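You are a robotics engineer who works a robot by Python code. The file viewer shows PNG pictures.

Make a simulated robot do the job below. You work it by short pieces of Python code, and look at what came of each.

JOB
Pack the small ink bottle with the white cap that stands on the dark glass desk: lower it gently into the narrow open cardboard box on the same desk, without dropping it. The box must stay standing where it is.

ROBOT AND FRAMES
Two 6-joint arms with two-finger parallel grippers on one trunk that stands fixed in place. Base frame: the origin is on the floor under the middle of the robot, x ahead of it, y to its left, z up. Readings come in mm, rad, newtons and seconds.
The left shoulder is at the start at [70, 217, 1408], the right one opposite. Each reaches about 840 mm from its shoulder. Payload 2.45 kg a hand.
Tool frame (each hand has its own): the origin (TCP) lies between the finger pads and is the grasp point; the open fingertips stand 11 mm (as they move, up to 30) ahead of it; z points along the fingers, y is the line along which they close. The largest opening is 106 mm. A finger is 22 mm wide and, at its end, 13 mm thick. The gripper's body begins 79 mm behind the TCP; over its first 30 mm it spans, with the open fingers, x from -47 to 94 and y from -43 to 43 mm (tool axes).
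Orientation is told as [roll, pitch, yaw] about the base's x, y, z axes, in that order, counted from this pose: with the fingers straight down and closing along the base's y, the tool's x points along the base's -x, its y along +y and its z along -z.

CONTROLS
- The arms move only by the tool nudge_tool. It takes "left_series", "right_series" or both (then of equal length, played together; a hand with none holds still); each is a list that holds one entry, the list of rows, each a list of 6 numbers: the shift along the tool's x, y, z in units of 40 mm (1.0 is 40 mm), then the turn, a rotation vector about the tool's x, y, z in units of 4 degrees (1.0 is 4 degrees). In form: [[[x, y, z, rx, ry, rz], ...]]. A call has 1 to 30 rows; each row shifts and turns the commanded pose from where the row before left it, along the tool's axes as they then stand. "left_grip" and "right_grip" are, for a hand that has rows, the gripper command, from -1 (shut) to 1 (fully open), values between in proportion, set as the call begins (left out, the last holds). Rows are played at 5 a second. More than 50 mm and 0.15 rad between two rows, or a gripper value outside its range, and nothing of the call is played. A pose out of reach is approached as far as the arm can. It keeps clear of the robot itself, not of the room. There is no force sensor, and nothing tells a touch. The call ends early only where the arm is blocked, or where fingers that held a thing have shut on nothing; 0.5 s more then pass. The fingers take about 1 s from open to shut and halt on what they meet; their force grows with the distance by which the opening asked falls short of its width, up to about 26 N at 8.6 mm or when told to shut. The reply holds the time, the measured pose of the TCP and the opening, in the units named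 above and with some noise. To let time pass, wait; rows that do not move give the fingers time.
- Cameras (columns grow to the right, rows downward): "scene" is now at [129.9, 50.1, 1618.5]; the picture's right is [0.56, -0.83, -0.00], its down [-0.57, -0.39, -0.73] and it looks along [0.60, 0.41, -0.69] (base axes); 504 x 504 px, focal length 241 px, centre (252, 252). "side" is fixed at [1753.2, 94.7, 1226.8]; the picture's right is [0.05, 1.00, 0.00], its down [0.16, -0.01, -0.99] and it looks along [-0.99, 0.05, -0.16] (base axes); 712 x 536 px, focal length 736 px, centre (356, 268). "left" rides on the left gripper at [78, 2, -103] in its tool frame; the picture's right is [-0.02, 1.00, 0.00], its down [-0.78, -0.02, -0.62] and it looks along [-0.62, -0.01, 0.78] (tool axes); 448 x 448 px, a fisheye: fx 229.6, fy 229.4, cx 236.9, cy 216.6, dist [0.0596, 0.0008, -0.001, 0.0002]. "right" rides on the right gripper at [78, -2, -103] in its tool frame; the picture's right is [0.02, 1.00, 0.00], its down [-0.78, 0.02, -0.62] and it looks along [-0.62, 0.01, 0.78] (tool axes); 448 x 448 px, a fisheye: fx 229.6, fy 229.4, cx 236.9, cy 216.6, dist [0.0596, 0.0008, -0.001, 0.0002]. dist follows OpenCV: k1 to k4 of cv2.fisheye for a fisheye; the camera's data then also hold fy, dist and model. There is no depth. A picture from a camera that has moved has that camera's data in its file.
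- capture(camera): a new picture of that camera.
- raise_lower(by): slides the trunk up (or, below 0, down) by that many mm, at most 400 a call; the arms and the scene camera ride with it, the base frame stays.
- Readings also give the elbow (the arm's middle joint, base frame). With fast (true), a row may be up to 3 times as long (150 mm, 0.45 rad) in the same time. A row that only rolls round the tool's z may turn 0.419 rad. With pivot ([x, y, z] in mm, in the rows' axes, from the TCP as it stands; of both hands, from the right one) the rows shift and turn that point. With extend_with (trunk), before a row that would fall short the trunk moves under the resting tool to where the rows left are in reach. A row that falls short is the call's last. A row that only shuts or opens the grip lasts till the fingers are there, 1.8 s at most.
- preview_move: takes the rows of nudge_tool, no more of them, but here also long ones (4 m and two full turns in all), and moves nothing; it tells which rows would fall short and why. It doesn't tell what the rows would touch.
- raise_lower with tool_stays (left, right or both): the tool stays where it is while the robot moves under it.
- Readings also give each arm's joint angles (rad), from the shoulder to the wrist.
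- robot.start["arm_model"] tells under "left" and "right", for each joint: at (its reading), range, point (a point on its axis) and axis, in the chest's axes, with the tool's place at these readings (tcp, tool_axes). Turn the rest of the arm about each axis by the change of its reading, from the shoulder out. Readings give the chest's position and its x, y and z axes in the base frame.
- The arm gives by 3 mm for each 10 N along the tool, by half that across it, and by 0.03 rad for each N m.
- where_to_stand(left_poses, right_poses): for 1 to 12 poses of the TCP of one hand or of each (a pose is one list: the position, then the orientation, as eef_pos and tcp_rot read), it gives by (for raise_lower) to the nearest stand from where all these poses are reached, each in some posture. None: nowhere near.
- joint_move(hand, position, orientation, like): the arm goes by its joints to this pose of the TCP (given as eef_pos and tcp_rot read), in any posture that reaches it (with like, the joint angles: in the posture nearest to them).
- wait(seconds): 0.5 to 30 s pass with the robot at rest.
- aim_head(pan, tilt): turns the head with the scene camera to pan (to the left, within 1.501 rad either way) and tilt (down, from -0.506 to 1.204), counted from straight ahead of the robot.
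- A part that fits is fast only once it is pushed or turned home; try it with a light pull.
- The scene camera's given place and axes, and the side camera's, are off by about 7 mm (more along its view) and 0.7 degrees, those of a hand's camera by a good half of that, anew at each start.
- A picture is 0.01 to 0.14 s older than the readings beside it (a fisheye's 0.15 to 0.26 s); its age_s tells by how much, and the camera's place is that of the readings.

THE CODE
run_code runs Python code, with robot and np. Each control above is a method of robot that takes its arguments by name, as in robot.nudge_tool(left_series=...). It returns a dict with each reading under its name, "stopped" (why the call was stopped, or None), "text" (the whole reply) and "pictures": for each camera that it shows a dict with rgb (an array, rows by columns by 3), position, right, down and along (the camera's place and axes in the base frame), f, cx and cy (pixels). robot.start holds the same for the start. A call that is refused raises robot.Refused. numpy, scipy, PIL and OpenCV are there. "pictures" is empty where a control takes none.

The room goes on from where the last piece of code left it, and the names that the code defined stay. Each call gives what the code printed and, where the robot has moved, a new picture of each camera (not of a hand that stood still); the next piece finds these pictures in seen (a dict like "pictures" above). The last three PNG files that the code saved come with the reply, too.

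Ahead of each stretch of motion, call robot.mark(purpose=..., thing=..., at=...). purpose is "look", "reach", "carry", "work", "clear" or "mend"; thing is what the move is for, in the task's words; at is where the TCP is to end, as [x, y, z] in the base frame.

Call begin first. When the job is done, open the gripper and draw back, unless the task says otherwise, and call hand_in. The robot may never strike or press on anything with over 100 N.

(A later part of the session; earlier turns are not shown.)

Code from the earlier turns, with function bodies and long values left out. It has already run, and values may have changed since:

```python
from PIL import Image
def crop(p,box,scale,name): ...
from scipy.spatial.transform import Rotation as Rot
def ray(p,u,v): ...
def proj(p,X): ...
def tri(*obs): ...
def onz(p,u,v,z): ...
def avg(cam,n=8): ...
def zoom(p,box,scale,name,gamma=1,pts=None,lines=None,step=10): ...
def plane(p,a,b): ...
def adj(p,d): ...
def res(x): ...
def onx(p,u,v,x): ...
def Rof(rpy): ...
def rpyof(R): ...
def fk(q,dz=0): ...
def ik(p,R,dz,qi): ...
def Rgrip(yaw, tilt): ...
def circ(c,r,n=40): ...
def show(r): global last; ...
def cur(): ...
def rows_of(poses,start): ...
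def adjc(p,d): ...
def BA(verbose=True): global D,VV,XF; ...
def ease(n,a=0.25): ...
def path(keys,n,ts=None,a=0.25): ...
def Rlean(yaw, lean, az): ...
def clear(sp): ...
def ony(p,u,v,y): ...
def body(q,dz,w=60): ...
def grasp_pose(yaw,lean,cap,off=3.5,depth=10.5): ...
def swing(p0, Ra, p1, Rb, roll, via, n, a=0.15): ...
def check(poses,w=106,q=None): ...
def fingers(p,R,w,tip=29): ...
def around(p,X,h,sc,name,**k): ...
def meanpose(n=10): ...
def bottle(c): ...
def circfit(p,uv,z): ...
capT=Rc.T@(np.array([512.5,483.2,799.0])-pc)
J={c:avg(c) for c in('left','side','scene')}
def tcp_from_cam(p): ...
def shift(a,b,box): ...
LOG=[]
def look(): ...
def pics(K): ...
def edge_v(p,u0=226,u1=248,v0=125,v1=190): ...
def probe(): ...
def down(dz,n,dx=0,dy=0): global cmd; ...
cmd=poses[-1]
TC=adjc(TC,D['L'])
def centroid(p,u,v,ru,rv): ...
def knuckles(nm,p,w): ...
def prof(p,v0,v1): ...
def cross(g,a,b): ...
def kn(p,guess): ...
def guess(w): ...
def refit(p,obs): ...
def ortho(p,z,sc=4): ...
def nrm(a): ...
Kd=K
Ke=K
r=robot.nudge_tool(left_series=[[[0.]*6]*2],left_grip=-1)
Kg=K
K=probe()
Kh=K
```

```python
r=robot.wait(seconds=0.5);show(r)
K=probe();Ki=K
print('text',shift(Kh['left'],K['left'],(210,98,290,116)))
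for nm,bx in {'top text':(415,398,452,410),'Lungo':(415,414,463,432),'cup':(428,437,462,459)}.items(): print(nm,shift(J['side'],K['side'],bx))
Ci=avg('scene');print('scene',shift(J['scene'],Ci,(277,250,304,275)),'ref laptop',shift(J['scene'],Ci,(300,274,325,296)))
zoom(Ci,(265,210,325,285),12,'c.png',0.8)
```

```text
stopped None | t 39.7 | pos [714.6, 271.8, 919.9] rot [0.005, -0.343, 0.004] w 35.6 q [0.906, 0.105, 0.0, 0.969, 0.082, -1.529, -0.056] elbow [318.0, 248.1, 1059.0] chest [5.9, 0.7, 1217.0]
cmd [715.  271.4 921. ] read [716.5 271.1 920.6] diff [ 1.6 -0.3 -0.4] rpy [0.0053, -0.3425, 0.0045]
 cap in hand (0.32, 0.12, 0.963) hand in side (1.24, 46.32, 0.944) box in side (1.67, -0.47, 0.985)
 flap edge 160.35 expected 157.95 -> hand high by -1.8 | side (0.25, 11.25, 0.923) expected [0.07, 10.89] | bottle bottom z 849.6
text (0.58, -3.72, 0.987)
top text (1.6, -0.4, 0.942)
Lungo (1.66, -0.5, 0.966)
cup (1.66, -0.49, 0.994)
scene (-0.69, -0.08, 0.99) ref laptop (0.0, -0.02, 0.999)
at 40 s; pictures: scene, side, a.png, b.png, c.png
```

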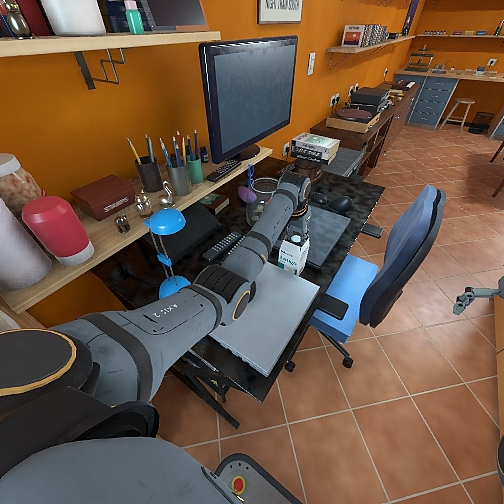

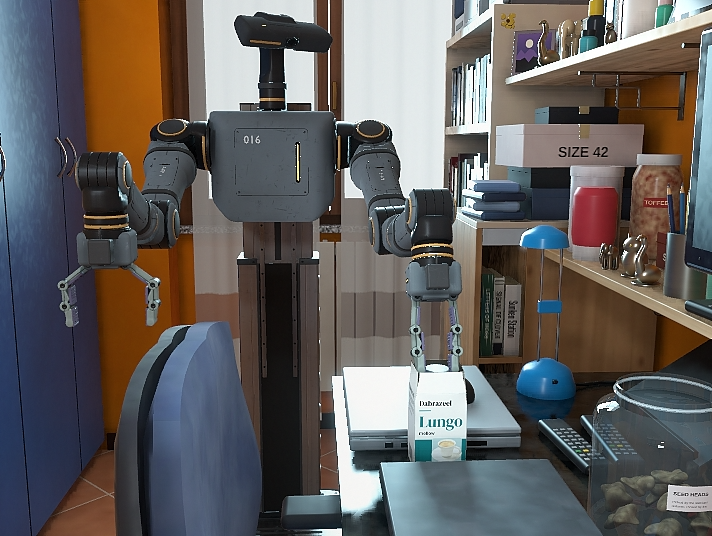

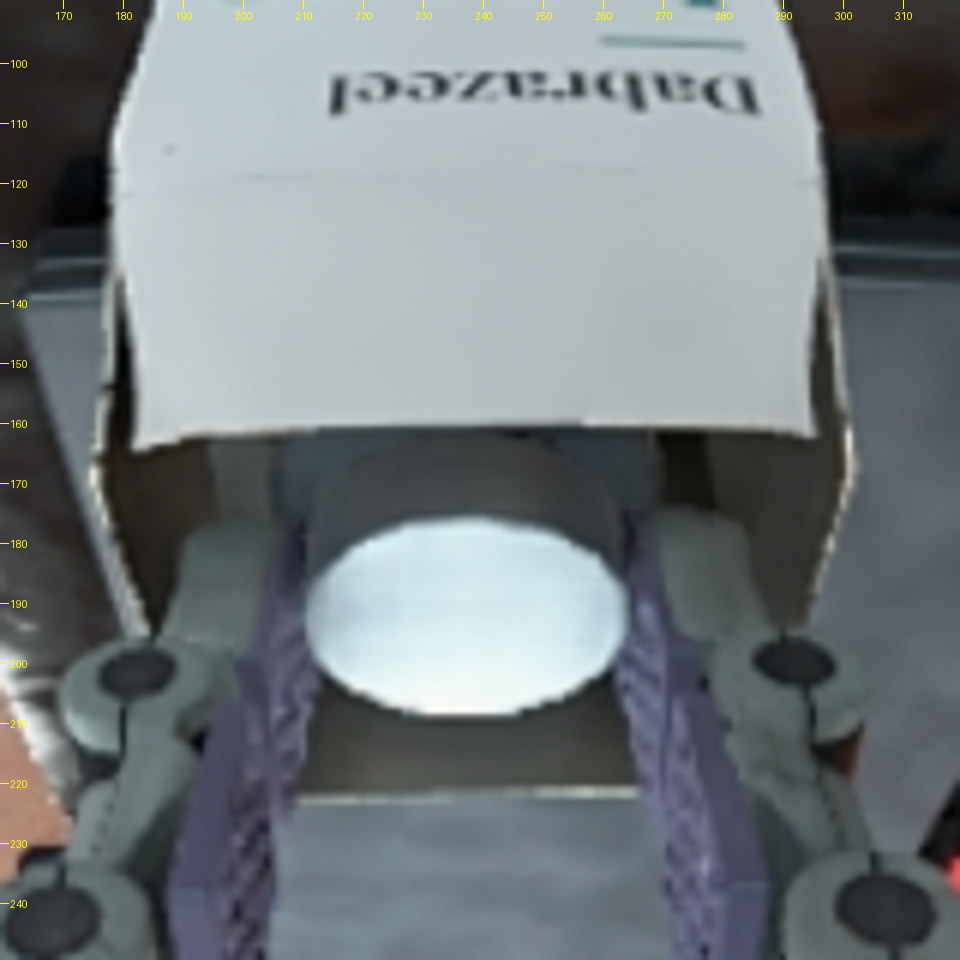

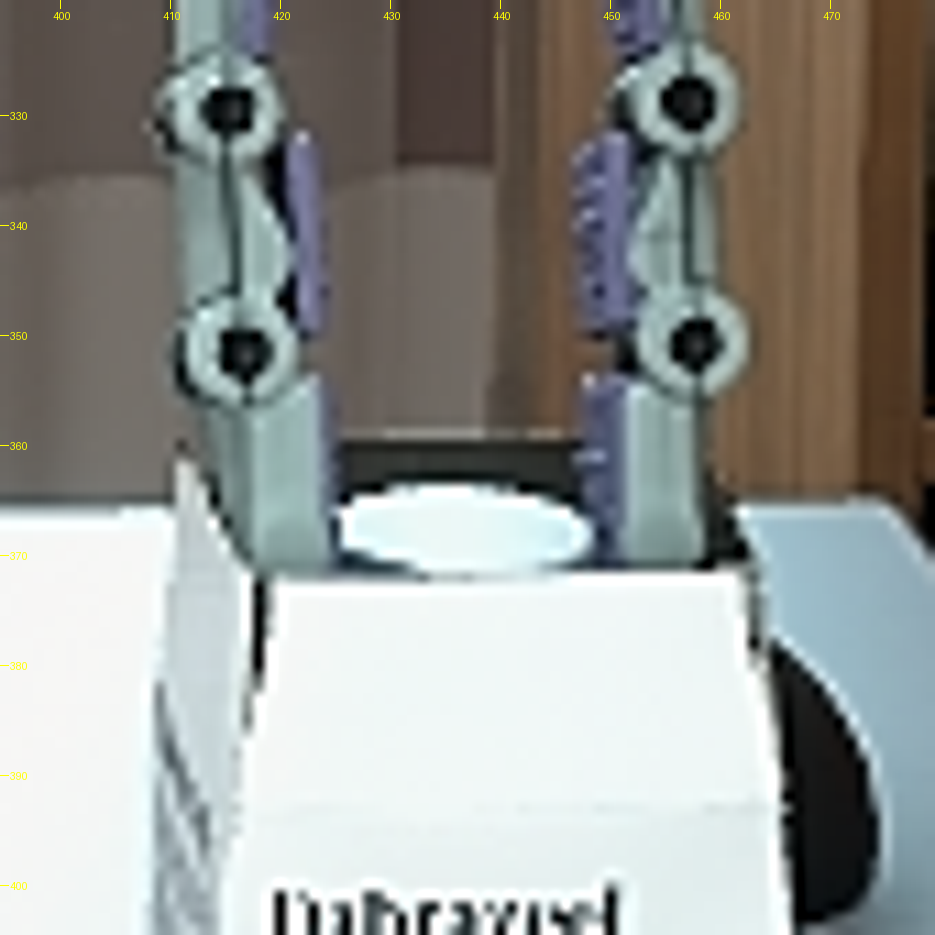

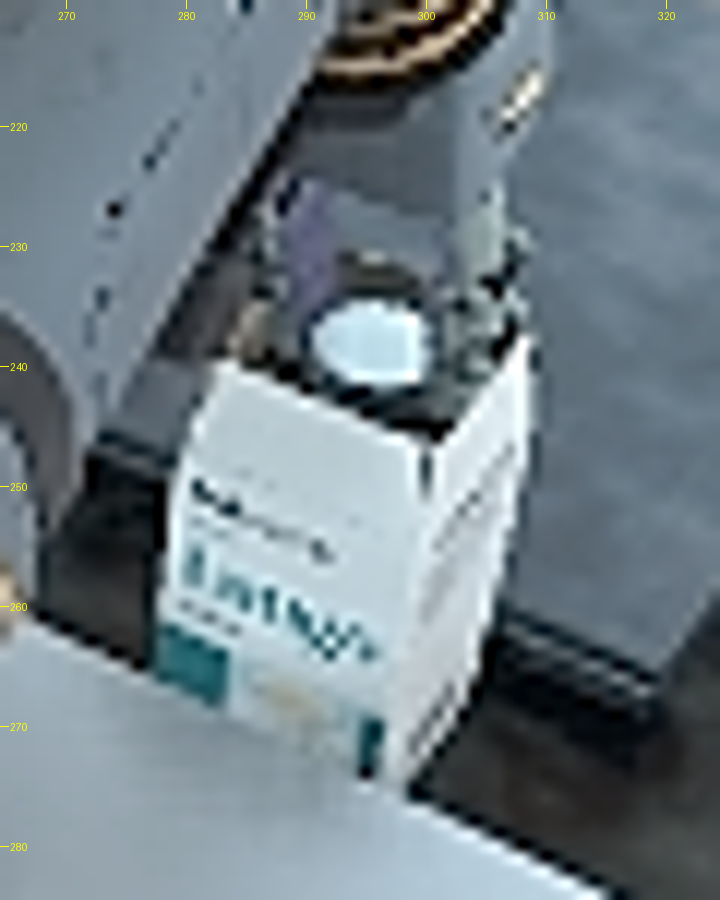

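```python
def camat(p,R):
    q=dict(TC);q['position']=p+R@TC['position']
    for k in('right','down','along'): q[k]=R@TC[k]
    return q
pN=np.array([714.7,271.5,920.2]);RN=Rof([0.005,-0.343,0.004]);LN=camat(pN,RN)
for z in(900,902,904):
    a,b=onz(LN,181.7,164.3,z),onz(LN,295.7,162.3,z)
    print(z,'near corners',a,b,round(b[1]-a[1],1),'near mid',onz(LN,238,160.4,z),'far',onz(LN,212,222.4,z),onz(LN,263,221.4,z))
    print('   -y',onz(LN,175.2,170,z),onz(LN,183.8,194,z),'+y',onz(LN,301.6,168,z),onz(LN,294.3,192,z))
print('cap',pN+RN@capT)
from scipy.spatial import ConvexHull
def fhull(w,sg,hubw):
    t=np.linspace(0,2*np.pi,16,endpoint=False);Pn=[]
    for x,r in((-11,3.5),(-9,5.5),(9,5.5),(11,3.5)): Pn+=[(x,w/2+7.5+r*np.cos(a),24.7+r*np.sin(a)) for a in t]
    for x in(-hubw,hubw): Pn+=[(x,w/2+13.05+7.1*np.cos(a),.5+7.1*np.sin(a)) for a in t]
    for x in(-11,11): Pn+=[(x,w/2+13.3,6),(x,w/2,6),(x,w/2,29)]
    Q=[(x,w/2+13.05+7.1*np.cos(a),z+7.1*np.sin(a)) for x in(-12.5,12.5) for a in t for z in(.5,-31.7)]
    out=[]
    for M in(Pn,Q):
        M=np.array(M)*[1,sg,1];h=ConvexHull(M);e=np.unique(np.sort(np.vstack([h.simplices[:,[0,1]],h.simplices[:,[1,2]],h.simplices[:,[0,2]]]),1),axis=0);out.append((M,e))
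    return out
def section(H_,p,R,z):
    out=[]
    for M,e in H_:
        W=M@R.T+p;a,b=W[e[:,0]],W[e[:,1]];m=(a[:,2]-z)*(b[:,2]-z)<0
        out.append(a[m]+(b[m]-a[m])*((z-a[m,2])/(b[m,2]-a[m,2]))[:,None])
    return np.vstack(out)
def extents(w,hubw,yaw,zb,lean=20):
    R=Rgrip(yaw,-lean);p=np.array([0,0,zb+49.8])-R@capT
    Sx=section(fhull(w,1,hubw)+fhull(w,-1,hubw),p,R,902.3)
    return Sx[:,:2].max(0)-Sx[:,:2].min(0),(Sx[:,:2].max(0)+Sx[:,:2].min(0))/2
for hubw in(7,11):
    print('hub',hubw,'known jam',extents(35.0,hubw,0,844.2)[0])
    for zb in(844,841,838):
        print(zb,[(yaw,*[e.round(1).tolist() for e in extents(37.5,hubw,yaw,zb)]) for yaw in(36,39,42)])
```

```text
900 near corners [689.4 242.1 900. ] [689.7 304.1 900. ] 62.0 near mid [688.1 272.6 900. ] far [752.6 252.2 900. ] [752.7 291.1 900. ]
   -y [693.6 237.4 900. ] [716.  237.9 900. ] +y [694.2 308.4 900. ] [716.4 308.4 900. ]
902 near corners [687.4 242.7 902. ] [687.7 303.3 902. ] 60.6 near mid [686.1 272.6 902. ] far [749.1 252.6 902. ] [749.3 290.7 902. ]
   -y [691.6 238.2 902. ] [713.4 238.7 902. ] +y [692.1 307.5 902. ] [713.8 307.5 902. ]
904 near corners [685.4 243.4 904. ] [685.7 302.6 904. ] 59.2 near mid [684.1 272.6 904. ] far [745.7 253.1 904. ] [745.9 290.2 904. ]
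   -y [689.5 239.  904. ] [710.8 239.4 904. ] +y [690.  306.7 904. ] [711.2 306.7 904. ]
cap [720.6 271.6 898.5]
hub 7 known jam [23.4 69.4]
844 [(36, [55.6, 66.7], [-1.3, -1.3]), (39, [57.8, 65.2], [-1.3, -1.3]), (42, [59.8, 63.5], [-1.3, -1.3])]
841 [(36, [59.6, 70.2], [-3.9, -3.0]), (39, [61.7, 68.8], [-3.8, -3.2]), (42, [63.7, 67.3], [-3.7, -3.4])]
838 [(36, [61.4, 73.0], [-5.4, -4.4]), (39, [63.7, 71.5], [-5.3, -4.6]), (42, [65.9, 69.8], [-5.2, -4.8])]
hub 11 known jam [23.4 69.9]
844 [(36, [59.1, 69.6], [-1.9, -1.8]), (39, [61.2, 68.2], [-2.0, -1.9]), (42, [63.2, 66.7], [-2.0, -1.9])]
841 [(36, [61.2, 71.5], [-3.1, -2.5]), (39, [63.3, 70.1], [-3.0, -2.6]), (42, [65.2, 68.7], [-3.0, -2.7])]
838 [(36, [63.4, 74.4], [-4.4, -3.7]), (39, [65.7, 73.0], [-4.3, -3.9]), (42, [67.8, 71.5], [-4.2, -4.0])]
at 40 s; pictures: none, as the robot has not moved
```

```python
def bpose(x,y,zb,yaw,lean=20):
    R=Rgrip(yaw,-lean);return np.array([x,y,zb+49.8])-R@capT,R
c0=cmd[0]+cmd[1]@capT;print(c0)
keys=[(c0[0],c0[1]+.3,852,0),(720.3,272.3,858,0.5),(719.5,273,864,4),(719,273.3,867,11),(719,273.5,868,19),(719,273.5,868,27),(719,273.5,866,34),(719,273.6,862,38.5),(719.3,273.8,857,40),(719.6,274.1,853,40),(719.8,274.3,851,40)]
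poses=[bpose(*k) for k in keys];check(poses,36)
rows=rows_of(poses,cmd);print(robot.preview_move(left_series=[rows])['text'])
robot.mark(purpose='mend',thing='small ink bottle with the white cap',at=[float(round(v)) for v in poses[-1][0]])
r=robot.nudge_tool(left_series=[rows]);show(r);cmd=poses[-1]
r=robot.wait(seconds=0.5);show(r)
K=look();Kj=K;print('box since',shift(Ki['side'],K['side'],(417,398,464,458)))
zoom(K['left'],(155,115,325,255),6.5,'a.png',0.7);zoom(K['side'],(395,320,480,405),11,'b.png',1.0)
```

```text
[721.  271.4 899.4]
ikerr 0.0 q [0.99, 0.01, 0.0, 0.83, -0.21, -1.55, 0.67] {'head': 166, 'rods': 216, 'base': 298, 'shelf': 289, 'figs': 314, 'dark': 342, 'jar': 178, 'box': -13, 'cab': 169}
every row is in reach
stopped None | t 42.5 | pos [717.4, 269.1, 921.6] rot [0.006, -0.354, 0.693] w 35.6 q [0.988, 0.007, 0.0, 0.831, -0.223, -1.541, 0.665] elbow [333.8, 218.9, 1078.7] chest [6.4, -0.2, 1217.4]
stopped None | t 43.0 | pos [717.1, 269.2, 921.5] rot [0.006, -0.354, 0.693] w 35.6 q [0.986, 0.007, 0.0, 0.833, -0.223, -1.543, 0.665] elbow [333.9, 217.9, 1076.5] chest [6.3, -0.3, 1217.4]
cmd [715.2 270.4 922.4] read [716.8 271.5 920.7] diff [ 1.6  1.1 -1.7] rpy [0.0063, -0.353, 0.6964]
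 cap in hand (0.62, -0.09, 0.967) hand in side (-2.01, 49.0, 0.724) box in side (1.7, -0.47, 0.986)
box since (0.06, 0.0, 1.0)
at 43 s; pictures: scene, left, side, a.png, b.png
```

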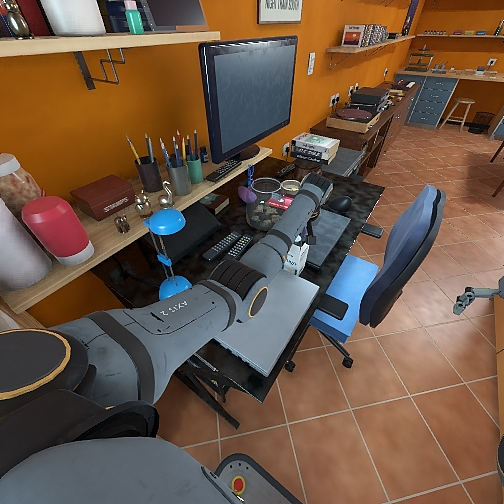

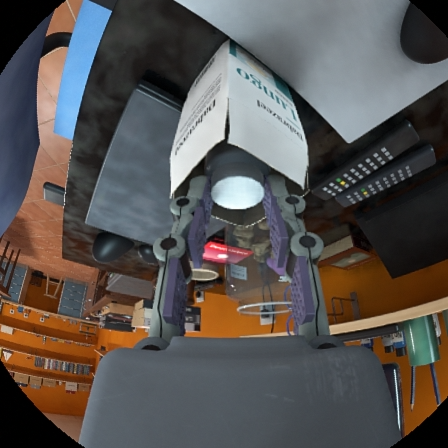

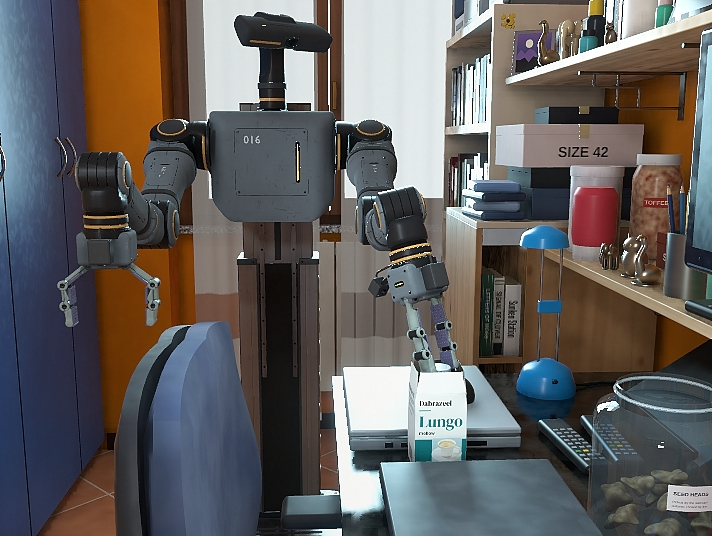

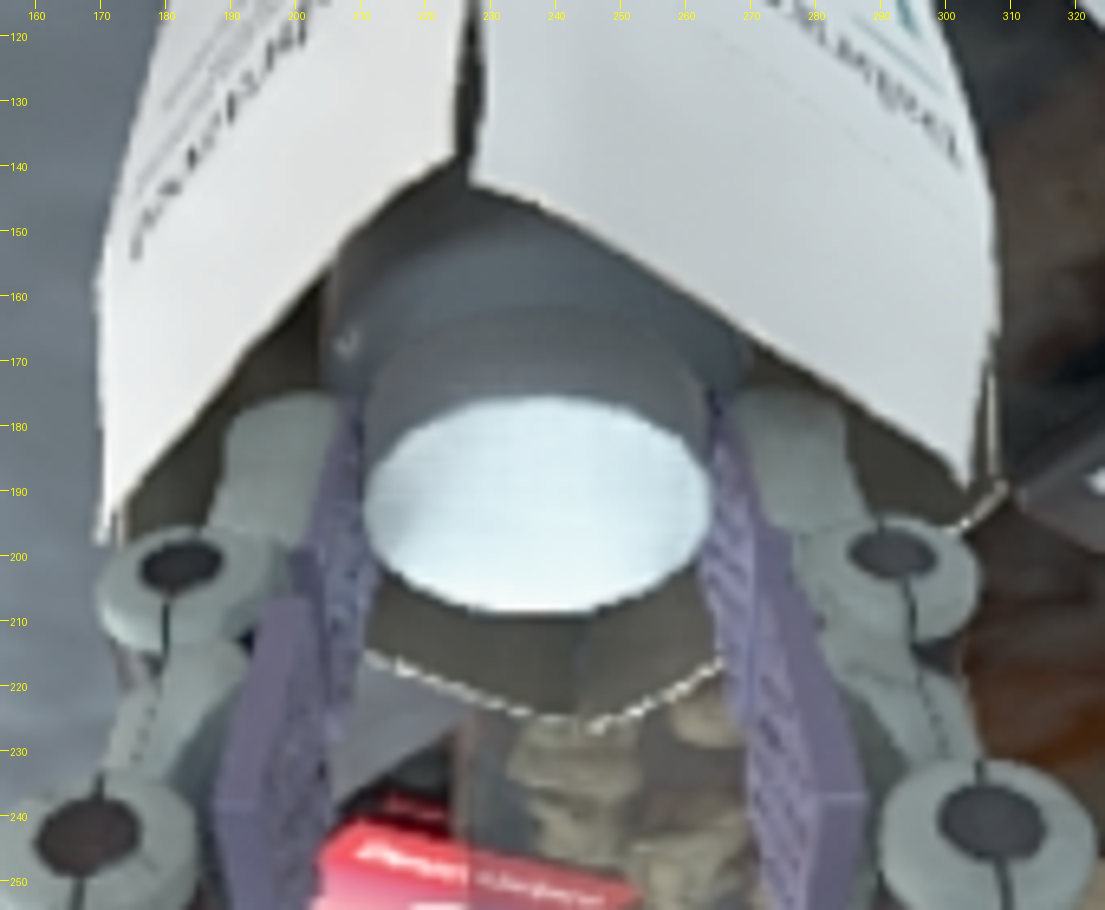

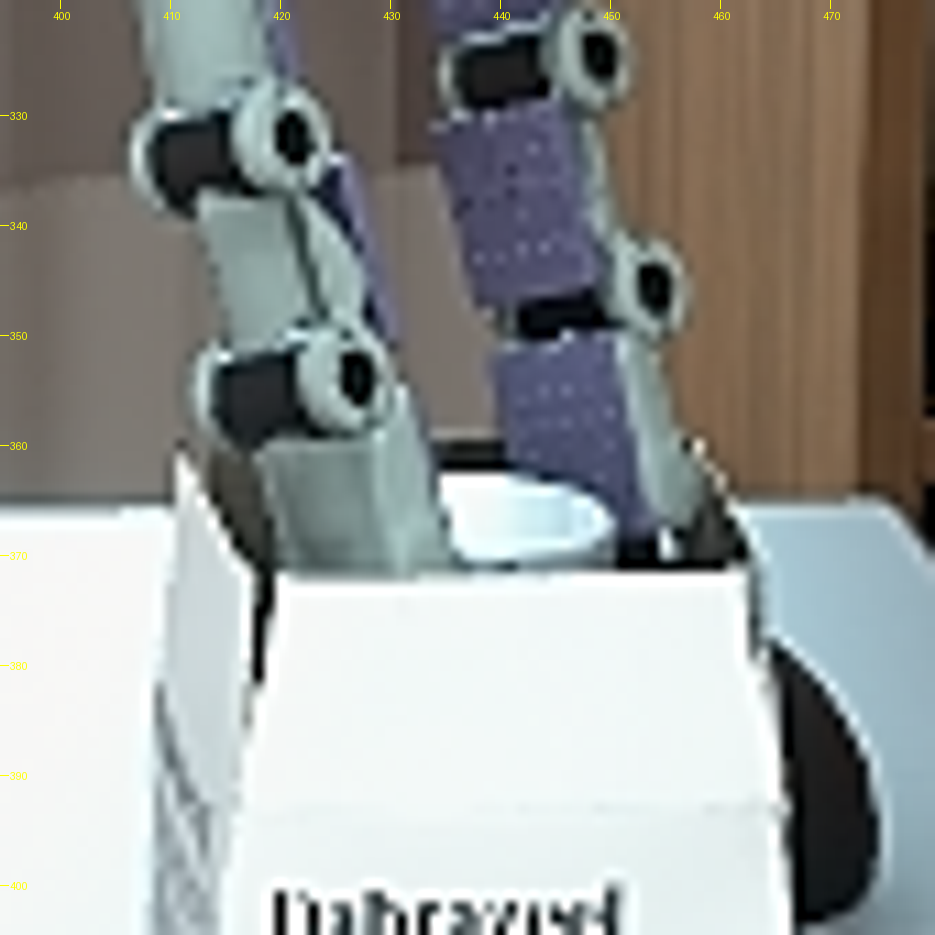

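```python
pN=np.array([716.3,270.0,921.3]);RN=Rof([0.006,-0.353,0.695]);LN=camat(pN,RN)
E4={'-y':[(224.3,138.3),(200,161.3),(182,181.7),(169.5,198)],'near':[(226.7,142.7),(250,153.4),(280,172.2),(303,190)],'+y':[(309,189.5),(301,196.5),(265,217),(246,226.3)],'far':[(211,215.5),(227,221.5),(240,225)]}
for z in(900.5,902,903.5):
    print(z,{k:[onz(LN,*a,z)[:2].round(1).tolist() for a in v] for k,v in E4.items()})
for hubw in(7,11):
    Sx=section(fhull(34.6,1,hubw)+fhull(34.6,-1,hubw),pN,RN,902);print(hubw,Sx.min(0),Sx.max(0),[Sx[f(Sx[:,i])][:2].round(1).tolist() for i in(0,1) for f in(np.argmin,np.argmax)])
Sn=adjc(K['side'],D['S']);print('knuckles in side',proj(Sn,[pN+RN@[-12.5,sg*30.15,.5] for sg in(-1,1)]),'seen (427,353.8) (454,345.5)')
p_,R_i=np.array([714.7,271.5,920.2]),Rof([0.005,-0.343,0.004]);print('before',proj(Sn,[p_+R_i@[-12.5,sg*30.15,.5] for sg in(-1,1)]),'seen (416.6,351.7) (457.5,351)')
```

```text
900.5 {'-y': [[687.7, 239.4], [708.2, 238.4], [729.3, 238.7], [749.3, 239.7]], 'near': [[689.2, 242.0], [687.7, 255.9], [687.8, 278.9], [689.8, 303.2]], '+y': [[686.9, 305.9], [695.1, 307.9], [728.8, 307.4], [748.3, 305.4]], 'far': [[751.2, 274.1], [751.2, 288.7], [749.5, 300.2]]}
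902 {'-y': [[686.7, 238.7], [706.8, 237.7], [727.5, 238.0], [747.2, 239.0]], 'near': [[688.2, 241.3], [686.6, 254.9], [686.8, 277.5], [688.7, 301.4]], '+y': [[685.9, 304.1], [693.9, 306.1], [727.1, 305.5], [746.3, 303.6]], 'far': [[749.1, 272.7], [749.1, 287.2], [747.5, 298.5]]}
903.5 {'-y': [[685.7, 238.0], [705.5, 237.0], [725.8, 237.3], [745.1, 238.3]], 'near': [[687.2, 240.5], [685.6, 253.9], [685.8, 276.1], [687.7, 299.6]], '+y': [[684.9, 302.2], [692.8, 304.2], [725.3, 303.6], [744.2, 301.7]], 'far': [[747.0, 271.4], [747.0, 285.6], [745.4, 296.7]]}
7 [693.8 243.9 902. ] [748.8 304.2 902. ] [[693.8, 291.9], [748.8, 260.3], [735.9, 243.9], [709.2, 304.2]]
11 [692.4 242.7 902. ] [749.  304.5 902. ] [[692.4, 291.4], [749.0, 260.2], [734.7, 242.7], [709.6, 304.5]]
knuckles in side [[428.  355.3]
 [455.  347.2]] seen (427,353.8) (454,345.5)
before [[417.1 352.7]
 [458.2 351.9]] seen (416.6,351.7) (457.5,351)
at 43 s; pictures: none, as the robot has not moved
```

```python
cmdj=cmd[0].copy();pNj=pN.copy();RNj=RN.copy()
def probe2(ref):
    K={c:avg(c,10) for c in('left','side')};t,Rr=tcp_from_cam(K['left']);d=cmd[0]-cmdj
    Xh=pNj+RNj@[0,0,-100];ps=(proj(Sn,Xh+d)-proj(Sn,Xh))[0];ss=shift(Kj['side'],K['side'],(392,268,424,300))
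    Xk_=pNj+RNj@[0,0,-32];pk=(proj(Sn,Xk_+d)-proj(Sn,Xk_))[0];sk=shift(Kj['side'],K['side'],(408,322,451,348))
    print('cmd',cmd[0],'read',t,'diff',t-cmd[0],'| bottom if free',round(849.9+d[2],1))
    print(' body',ss,'exp',ps.round(2).tolist(),'high by',round((ps[1]-ss[1])/.67,2),'| knuckles',sk,'exp',pk.round(2).tolist(),'high by',round((pk[1]-sk[1])/.66,2))
    print(' box',shift(ref['side'],K['side'],(417,398,464,458)),'cap in hand',shift(ref['left'],K['left'],(220,174,254,213)),'corner in hand',shift(ref['left'],K['left'],(208,128,246,165)))
    zoom(K['left'],(155,115,325,255),6.5,'a.png',0.7);zoom(K['side'],(395,320,480,405),11,'b.png',1.0)
    dd=np.abs(K['side']['rgb'].astype(float)-ref['side']['rgb']).max(2)[340:470,395:480]
    Image.fromarray((dd*4).clip(0,255).astype(np.uint8)).resize((340,520),Image.NEAREST).save('c.png')
    return K
robot.mark(purpose='carry',thing='small ink bottle with the white cap',at=[716,271,913])
down(8.5,4,dx=0.5,dy=1.1)
r=robot.wait(seconds=0.5);show(r)
Kk=probe2(Kj)
```

```text
stopped None | t 44.1 | pos [715.3, 271.5, 913.4] rot [0.006, -0.354, 0.692] w 35.6 q [0.976, 0.009, 0.0, 0.827, -0.222, -1.525, 0.668] elbow [332.0, 219.4, 1073.5] chest [6.2, -0.3, 1217.4]
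stopped None | t 44.6 | pos [715.3, 271.6, 913.3] rot [0.006, -0.354, 0.693] w 35.6 q [0.976, 0.009, 0.0, 0.827, -0.222, -1.527, 0.668] elbow [332.0, 219.4, 1073.5] chest [6.3, -0.3, 1217.4]
cmd [715.7 271.5 913.9] read [717.1 272.  914.4] diff [1.5 0.5 0.5] | bottom if free 841.4
 body (0.61, 5.33, 0.975) exp [0.69, 5.68] high by 0.53 | knuckles (0.45, 5.16, 0.976) exp [0.69, 5.67] high by 0.78
 box (0.0, -0.0, 1.0) cap in hand (0.01, 0.2, 0.997) corner in hand (-2.97, 10.98, 0.989)
at 45 s; pictures: scene, left, side, a.png, b.png, c.png
```

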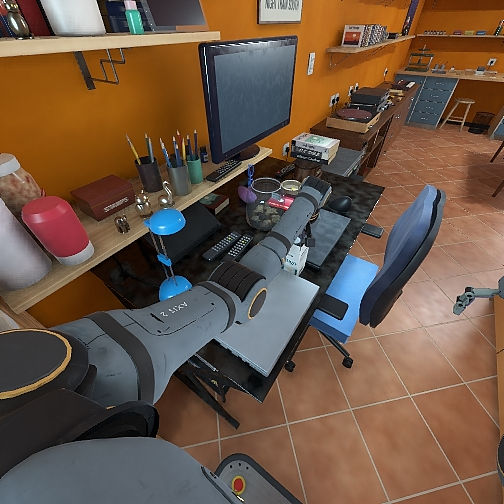

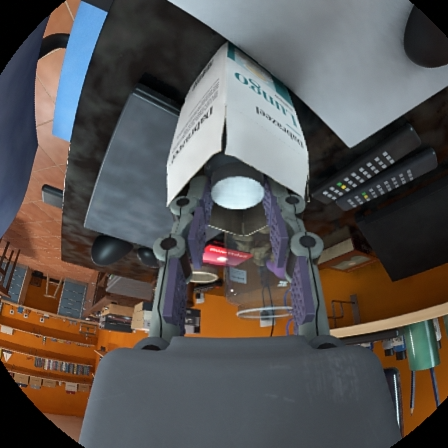

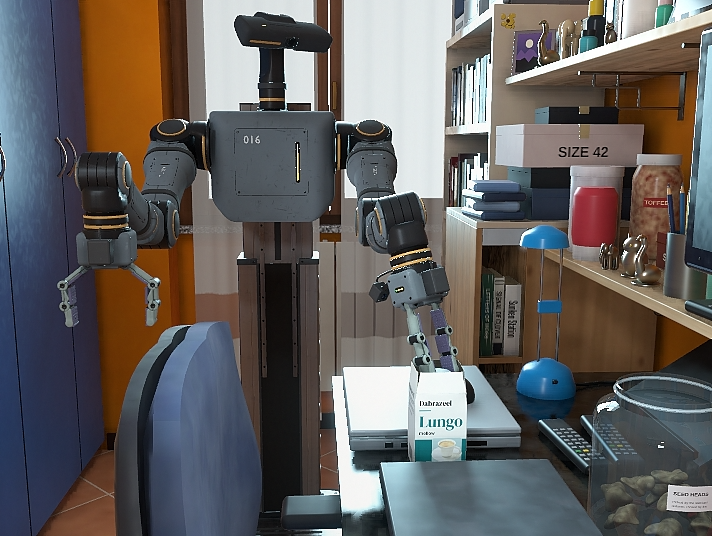

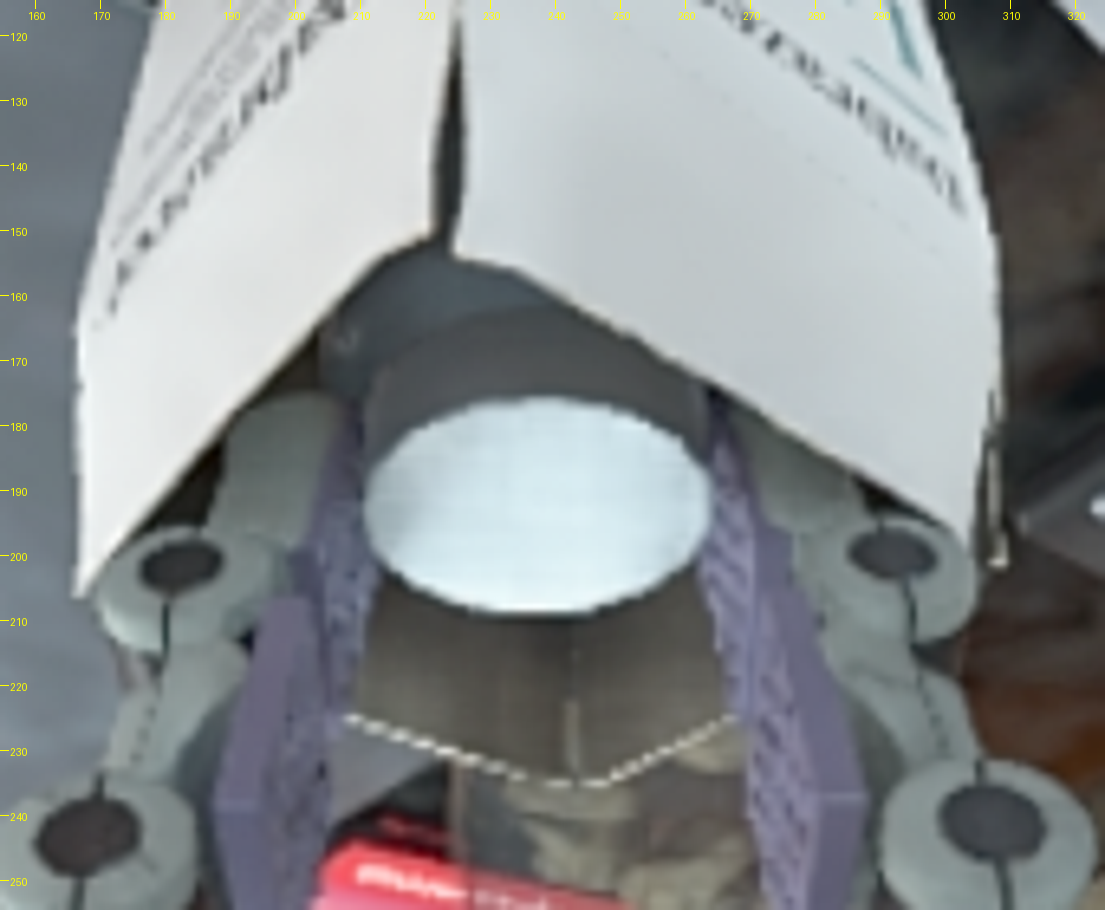

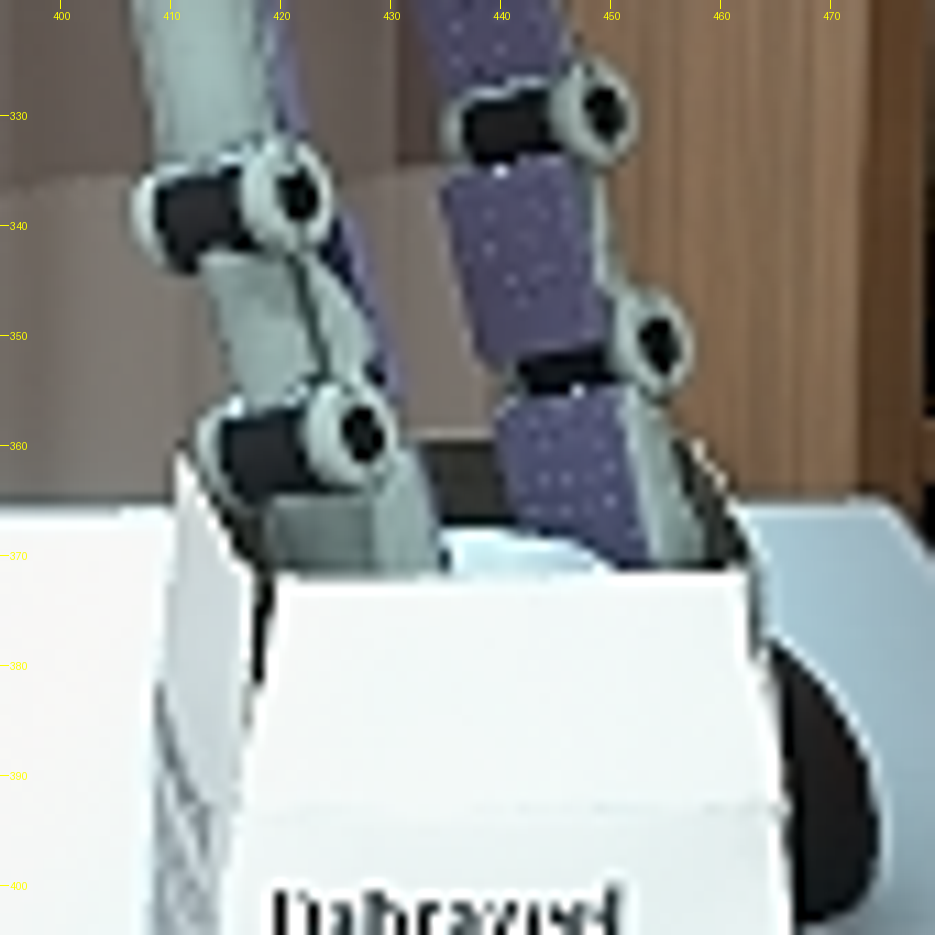

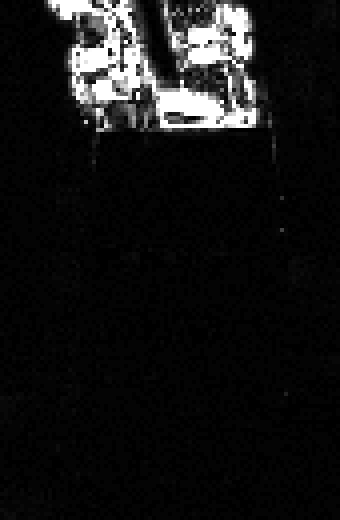

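```python
def rimcheck(pN,RN,E4,w=34.6,z=901.3):
    LN=camat(pN,RN)
    print({k:[onz(LN,*a,z)[:2].round(1).tolist() for a in v] for k,v in E4.items()})
    for dz in(0,2.5):
      for ww in(w,37.6):
        for hubw in(7,11):
            Sx=section(fhull(ww,1,hubw)+fhull(ww,-1,hubw),pN-[0,0,dz],RN,z);print('dz',dz,'w',ww,'hub',hubw,Sx.min(0)[:2],Sx.max(0)[:2])
pK=pNj+[-0.3,1.1,-7.9]
rimcheck(pK,RNj,{'-y':[(221,150.5),(200,167.3),(182,187),(166.3,206.3)],'near':[(224,153.7),(250,165),(280,182.7),(300,196)],'+y':[(308,201.3),(266,225),(246,235)],'far':[(209,225),(227,231),(240,235)]})
d=(Kk['side']['rgb'].astype(float)-Kj['side']['rgb']);print('text rms',d[398:458,420:462].std(), 'ref rms',d[398:428,350:400].std())
for i in(1,2,3,4):
    d=(LOG[i][2]['side']['rgb'].astype(float)-LOG[i-1][2]['side']['rgb']);print(i,d[398:458,420:462].std(),(np.abs(d[380:460,404:470]).max(2)>10).sum())
d=(Kk['side']['rgb'].astype(float)-Kj['side']['rgb']);print((np.abs(d[380:460,404:470]).max(2)>10).sum())
```

```text
{'-y': [[688.3, 239.5], [703.6, 237.7], [723.1, 237.8], [746.5, 238.8]], 'near': [[689.1, 241.8], [687.4, 256.3], [687.5, 278.3], [688.2, 297.2]], '+y': [[688.5, 305.8], [726.1, 306.1], [746.8, 305.0]], 'far': [[750.5, 273.6], [750.2, 289.3], [749.5, 301.3]]}
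dz 0 w 34.6 hub 7 [690.7 242. ] [747.4 305. ]
dz 0 w 34.6 hub 11 [688.2 239.7] [748.6 306. ]
dz 0 w 37.6 hub 7 [689.7 240.9] [748.4 306.1]
dz 0 w 37.6 hub 11 [687.2 238.6] [749.6 307.2]
dz 2.5 w 34.6 hub 7 [686.1 237.6] [747.  304.8]
dz 2.5 w 34.6 hub 11 [686.1 237.6] [748.6 306.2]
dz 2.5 w 37.6 hub 7 [685.2 236.5] [748. 306.]
dz 2.5 w 37.6 hub 11 [685.2 236.5] [749.6 307.3]
text rms 0.5789479303247115 ref rms 0.544773777944389
1 0.49783158475340406 1
2 0.4997328588447238 0
3 0.5083907250409769 0
4 1.969018668654695 98
2
at 45 s; pictures: none, as the robot has not moved
```

```python
down(2.7,2,dx=1.8,dy=1.0)
r=robot.wait(seconds=0.5);show(r)
Kl=probe2(Kk)
d=(Kl['side']['rgb'].astype(float)-Kk['side']['rgb']);print(d[398:458,420:462].std(),(np.abs(d[380:460,404:470]).max(2)>10).sum())
```

```text
stopped None | t 45.2 | pos [717.8, 271.0, 909.9] rot [0.006, -0.354, 0.693] w 35.6 q [0.99, 0.01, 0.0, 0.791, -0.222, -1.506, 0.672] elbow [336.0, 219.8, 1078.0] chest [6.3, -0.4, 1217.4]
stopped None | t 45.8 | pos [717.9, 271.1, 910.0] rot [0.006, -0.354, 0.693] w 35.6 q [0.99, 0.01, 0.0, 0.792, -0.22, -1.506, 0.672] elbow [336.0, 219.8, 1078.0] chest [6.3, -0.4, 1217.4]
cmd [717.5 272.5 911.2] read [719.5 273.2 910.2] diff [ 2.1  0.7 -1. ] | bottom if free 838.7
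 body (1.24, 7.91, 0.987) exp [1.51, 7.71] high by -0.3 | knuckles (1.14, 7.8, 0.965) exp [1.52, 7.76] high by -0.06
 box (0.19, -0.05, 0.996) cap in hand (0.19, -0.02, 0.998) corner in hand (3.48, 1.0, 0.996)
19.3181135480259 689
at 46 s; pictures: scene, left, side, a.png, b.png, c.png
```

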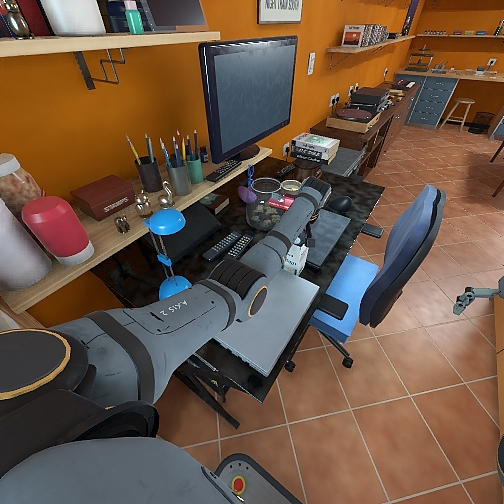

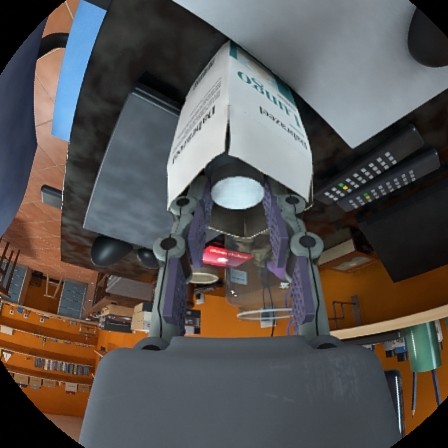

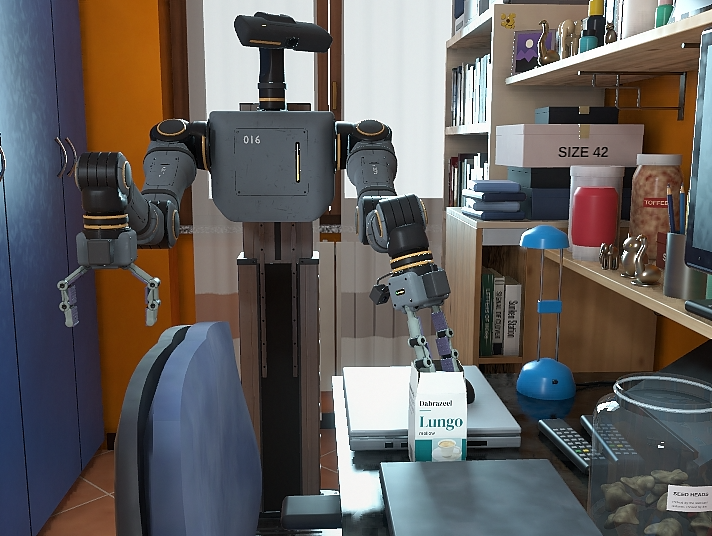

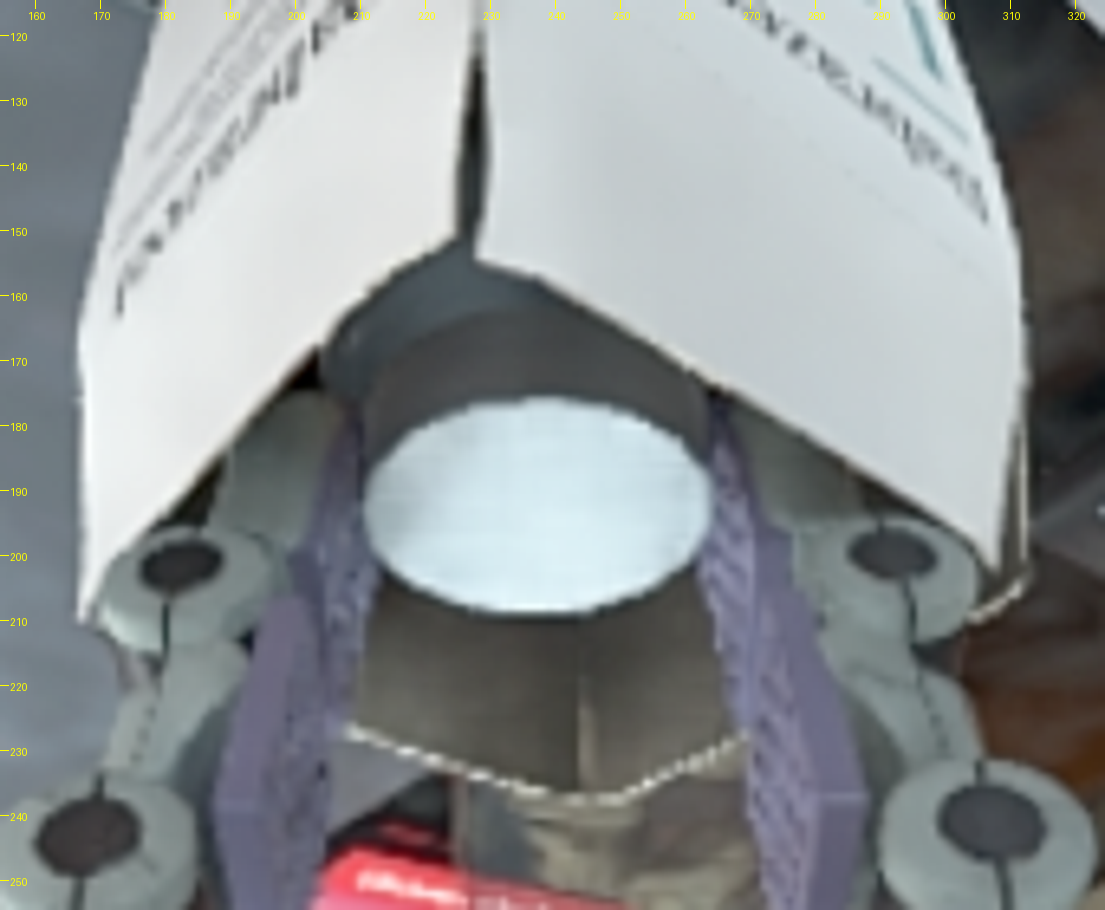

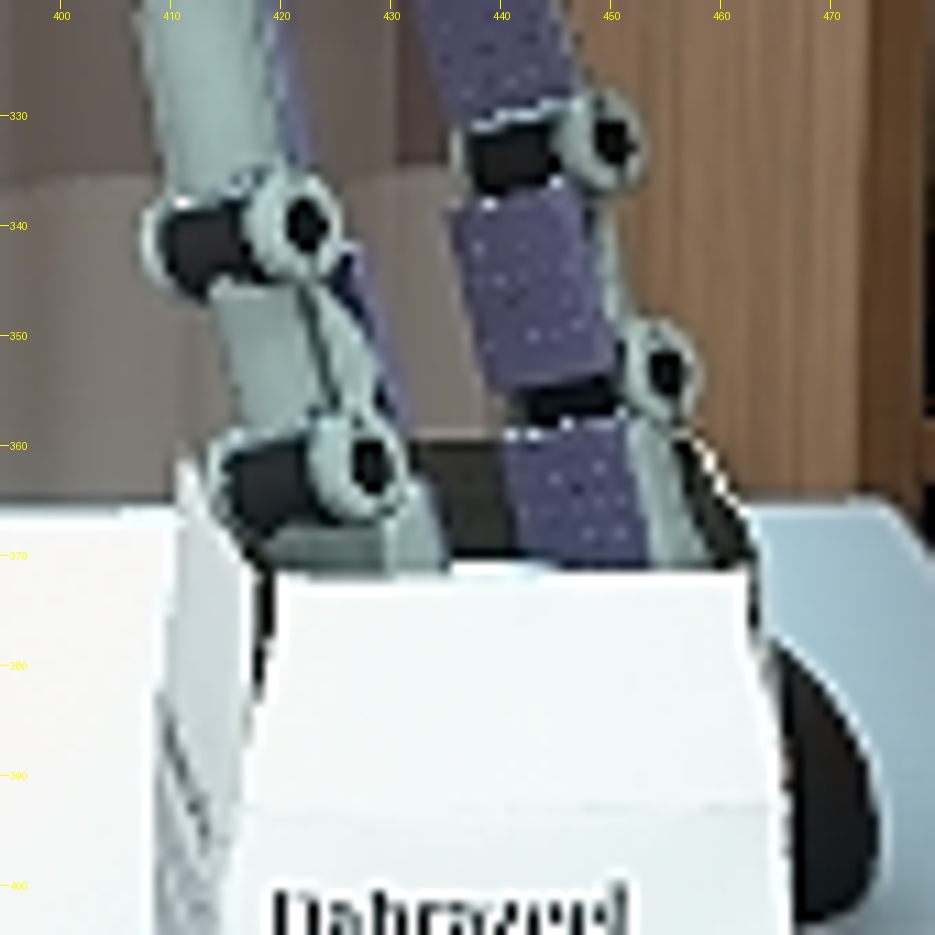

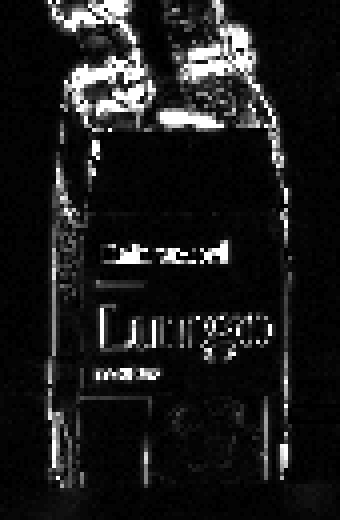

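```python
for nm,bx in {'top text':(417,398,454,410),'Lungo':(417,414,465,432),'cup':(430,437,464,459),'side face':(408,385,416,415)}.items(): print(nm,shift(Kk['side'],Kl['side'],bx))
MX,MY=63.0,69.0;ZR=901.3
def bottle_pts():
    t=np.linspace(0,2*np.pi,24,endpoint=False)
    return np.vstack([np.c_[r*np.cos(t),r*np.sin(t),np.full(24,z)] for r,z in((20.5,-49.8),(22.2,-48.8),(22.8,-47),(22.8,-20),(17.8,0))])
BP=bottle_pts()
def deepest(R,Rbt,cT,w,hubw=11,margin=0):
    H_=fhull(w,1,hubw)+fhull(w,-1,hubw);lo,hi=895,925
    for _ in range(14):
        z=(lo+hi)/2;Sx=section(H_,np.array([0,0,z]),R,ZR);e=Sx.max(0)-Sx.min(0)
        if e[0]<MX-margin and e[1]<MY-margin: hi=z
        else: lo=z
    Sx=section(H_,np.array([0,0,hi]),R,ZR);c=(Sx.max(0)+Sx.min(0))/2
    p=np.array([718.9-c[0],272.2-c[1],hi]);W=(BP@Rbt.T+cT)@R.T+p
    com=(np.array([0,0,-27])@Rbt.T+cT)@R.T+p;wr=p-R[:,2]*217
    return p,W[:,2].min(),com[2]-22.8,np.linalg.norm(wr-[73.5,217,1214]),W.min(0)[:2],W.max(0)[:2],np.degrees(np.arccos((R@Rbt)[2,2]))
Rbt=Rgrip(0,-20).T
def Rfull(yaw,lean,roll): return Rot.from_euler('z',yaw,degrees=True).as_matrix()@Rot.from_euler('x',roll,degrees=True).as_matrix()@Rgrip(0,-lean)
for w in(34.6,37.6):
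  for lean,roll in((20,0),(14,0),(10,-4),(6,-8),(0,-15),(20,-10),(28,0)):
    best=min(((deepest(Rfull(y,lean,roll),Rbt,capT,w),y) for y in(36,38,40,42)),key=lambda a:a[0][1])
    b,y=best;print(w,lean,roll,y,b[0],'lowest',round(b[1],1),'level-equiv',round(b[2],1),'reach',round(b[3]),b[4],b[5],'tilt',round(b[6]))
for lean,off,dep in((14,4,6),(14,4,5),(20,4,6.5)):
    pg_,Rg_=grasp_pose(0,lean,np.zeros(3),off,dep);cT=Rg_.T@(-pg_)
    for w in(34.6,37.6):
        b,y=min(((deepest(Rfull(y,lean,0),Rg_.T,cT,w),y) for y in(36,38,40,42)),key=lambda a:a[0][1]);print('regrip',lean,off,dep,w,y,round(b[1],1),round(b[3]))
```

```text
top text (0.21, -0.01, 0.982)
Lungo (0.15, -0.01, 0.992)
cup (0.18, -0.05, 0.999)
side face (0.27, -0.12, 0.976)
34.6 20 0 40 [717.8 271.5 910.6] lowest 839.2 level-equiv 839.2 reach 596 [699.7 252.6] [745.1 298.1] tilt 0
34.6 14 0 40 [718.4 271.9 909.6] lowest 835.8 level-equiv 837.9 reach 612 [694.9 248.5] [742.3 295.6] tilt 6
34.6 10 -4 38 [719.2 271.6 908.8] lowest 833.8 level-equiv 837.2 reach 615 [694.9 241.8] [742.5 290.8] tilt 11
34.6 6 -8 38 [719.5 271.3 909.9] lowest 834.2 level-equiv 839.0 reach 620 [694.4 235.3] [742.2 286.3] tilt 16
34.6 0 -15 40 [719.8 271.5 912.6] lowest 837.3 level-equiv 843.7 reach 625 [694.7 225.9] [742.6 282.1] tilt 25
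34.6 20 -10 36 [716.8 270.5 914.5] lowest 840.6 level-equiv 843.9 reach 572 [703.4 241.9] [751.3 290.6] tilt 10
34.6 28 0 38 [716.3 270.6 912.2] lowest 839.4 level-equiv 842.0 reach 573 [703.  255.3] [751.  302.7] tilt 8
37.6 20 0 40 [716.8 270.7 912.5] lowest 841.0 level-equiv 841.0 reach 595 [698.7 251.8] [744.1 297.3] tilt 0
37.6 14 0 40 [717.5 271.2 912. ] lowest 838.2 level-equiv 840.2 reach 611 [694.  247.8] [741.4 294.9] tilt 6
37.6 10 -4 38 [717.9 271.4 912.8] lowest 837.8 level-equiv 841.2 reach 613 [693.6 241.6] [741.2 290.6] tilt 11
37.6 6 -8 38 [718.7 271.6 913.3] lowest 837.5 level-equiv 842.3 reach 618 [693.6 235.6] [741.5 286.6] tilt 16
37.6 0 -15 40 [719.1 272.3 916. ] lowest 840.6 level-equiv 847.0 reach 624 [694.  226.7] [741.9 282.9] tilt 25
37.6 20 -10 36 [715.6 270.2 917.1] lowest 843.2 level-equiv 846.4 reach 571 [702.2 241.7] [750.1 290.3] tilt 10
37.6 28 0 40 [715.3 269.5 913.8] lowest 841.1 level-equiv 843.7 reach 574 [701.7 254.5] [749.8 302.1] tilt 8
regrip 14 4 6 34.6 40 834.1 612
regrip 14 4 6 37.6 40 836.4 611
regrip 14 4 5 34.6 40 833.1 612
regrip 14 4 5 37.6 40 835.4 611
regrip 20 4 6.5 34.6 40 835.4 596
regrip 20 4 6.5 37.6 40 837.2 595
at 46 s; pictures: none, as the robot has not moved
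```

```python
for lp,lb,off,dep in((28,14,2.5,5.5),(30,14,2.5,5.5),(30,13,2.5,6),(30,22,2.5,5.5),(30,30,2.5,5.5)):
    pg_,Rg_=grasp_pose(0,lp,np.zeros(3),off,dep);cT=Rg_.T@(-pg_)
    for w in(34.6,38):
        b=deepest(Rfull(40,lb,0),Rg_.T,cT,w);print(lp,lb,dep,w,cT,b[0],'lowest',round(b[1],1),'level',round(b[2],1),'reach',round(b[3]),b[4],b[5])
robot.mark(purpose='mend',thing='small ink bottle with the white cap',at=[610,251,858])
p0=cmd[0];poses=[(p0+d,cmd[1]) for d in np.array([[-1.2,-.9,2],[-2.2,-1.8,6],[-2.8,-2.4,12]])]
r=robot.nudge_tool(left_series=[rows_of(poses,cmd)]);show(r);cmd=poses[-1]
Km=probe2(Kl)
```

```text
28 14 5.5 34.6 [ 6.2  0.  26.3] [718.4 271.9 909.6] lowest 829.3 level 833.6 reach 612 [687.6 242.4] [737.3 291.4]
28 14 5.5 38 [ 6.2  0.  26.3] [717.4 271.1 912.5] lowest 832.2 level 836.5 reach 611 [686.6 241.6] [736.3 290.6]
30 14 5.5 34.6 [ 6.1  0.  26.5] [718.4 271.9 909.6] lowest 828.9 level 833.7 reach 612 [686.7 241.6] [736.8 291. ]
30 14 5.5 38 [ 6.1  0.  26.5] [717.4 271.1 912.5] lowest 831.8 level 836.6 reach 611 [685.7 240.8] [735.8 290.2]
30 13 6 34.6 [ 5.8  0.  26.1] [718.5 272.  909.5] lowest 829.2 level 834.2 reach 615 [685.9 241. ] [736.3 290.6]
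30 13 6 38 [ 5.8  0.  26.1] [717.6 271.2 912.5] lowest 832.2 level 837.2 reach 614 [685.  240.2] [735.4 289.8]
30 22 5.5 34.6 [ 6.1  0.  26.5] [717.5 271.3 911. ] lowest 832.0 level 834.6 reach 591 [693.2 247.2] [741.2 294.8]
30 22 5.5 38 [ 6.1  0.  26.5] [716.3 270.3 913.2] lowest 834.2 level 836.8 reach 589 [692.  246.2] [740.1 293.9]
30 30 5.5 34.6 [ 6.1  0.  26.5] [716.  270.1 912.5] lowest 836.8 level 836.8 reach 571 [699.4 252.5] [744.8 297.9]
30 30 5.5 38 [ 6.1  0.  26.5] [714.6 269.  914.6] lowest 838.9 level 838.9 reach 569 [698.  251.4] [743.4 296.8]
stopped None | t 46.8 | pos [715.9, 270.0, 922.5] rot [0.004, -0.354, 0.696] w 35.6 q [0.986, 0.007, 0.0, 0.838, -0.222, -1.548, 0.663] elbow [334.7, 219.5, 1076.8] chest [6.2, -0.2, 1217.4]
cmd [714.7 270.1 923.2] read [716.7 271.1 923.5] diff [2.  1.  0.3] | bottom if free 850.7
 body (0.31, -0.76, 0.985) exp [-0.24, -0.59] high by 0.25 | knuckles (0.23, -0.78, 0.989) exp [-0.24, -0.61] high by 0.26
 box (-0.0, 0.01, 1.0) cap in hand (-0.18, -0.16, 0.996) corner in hand (-0.58, -9.56, 0.984)
at 47 s; pictures: scene, left, side, a.png, b.png, c.png
```

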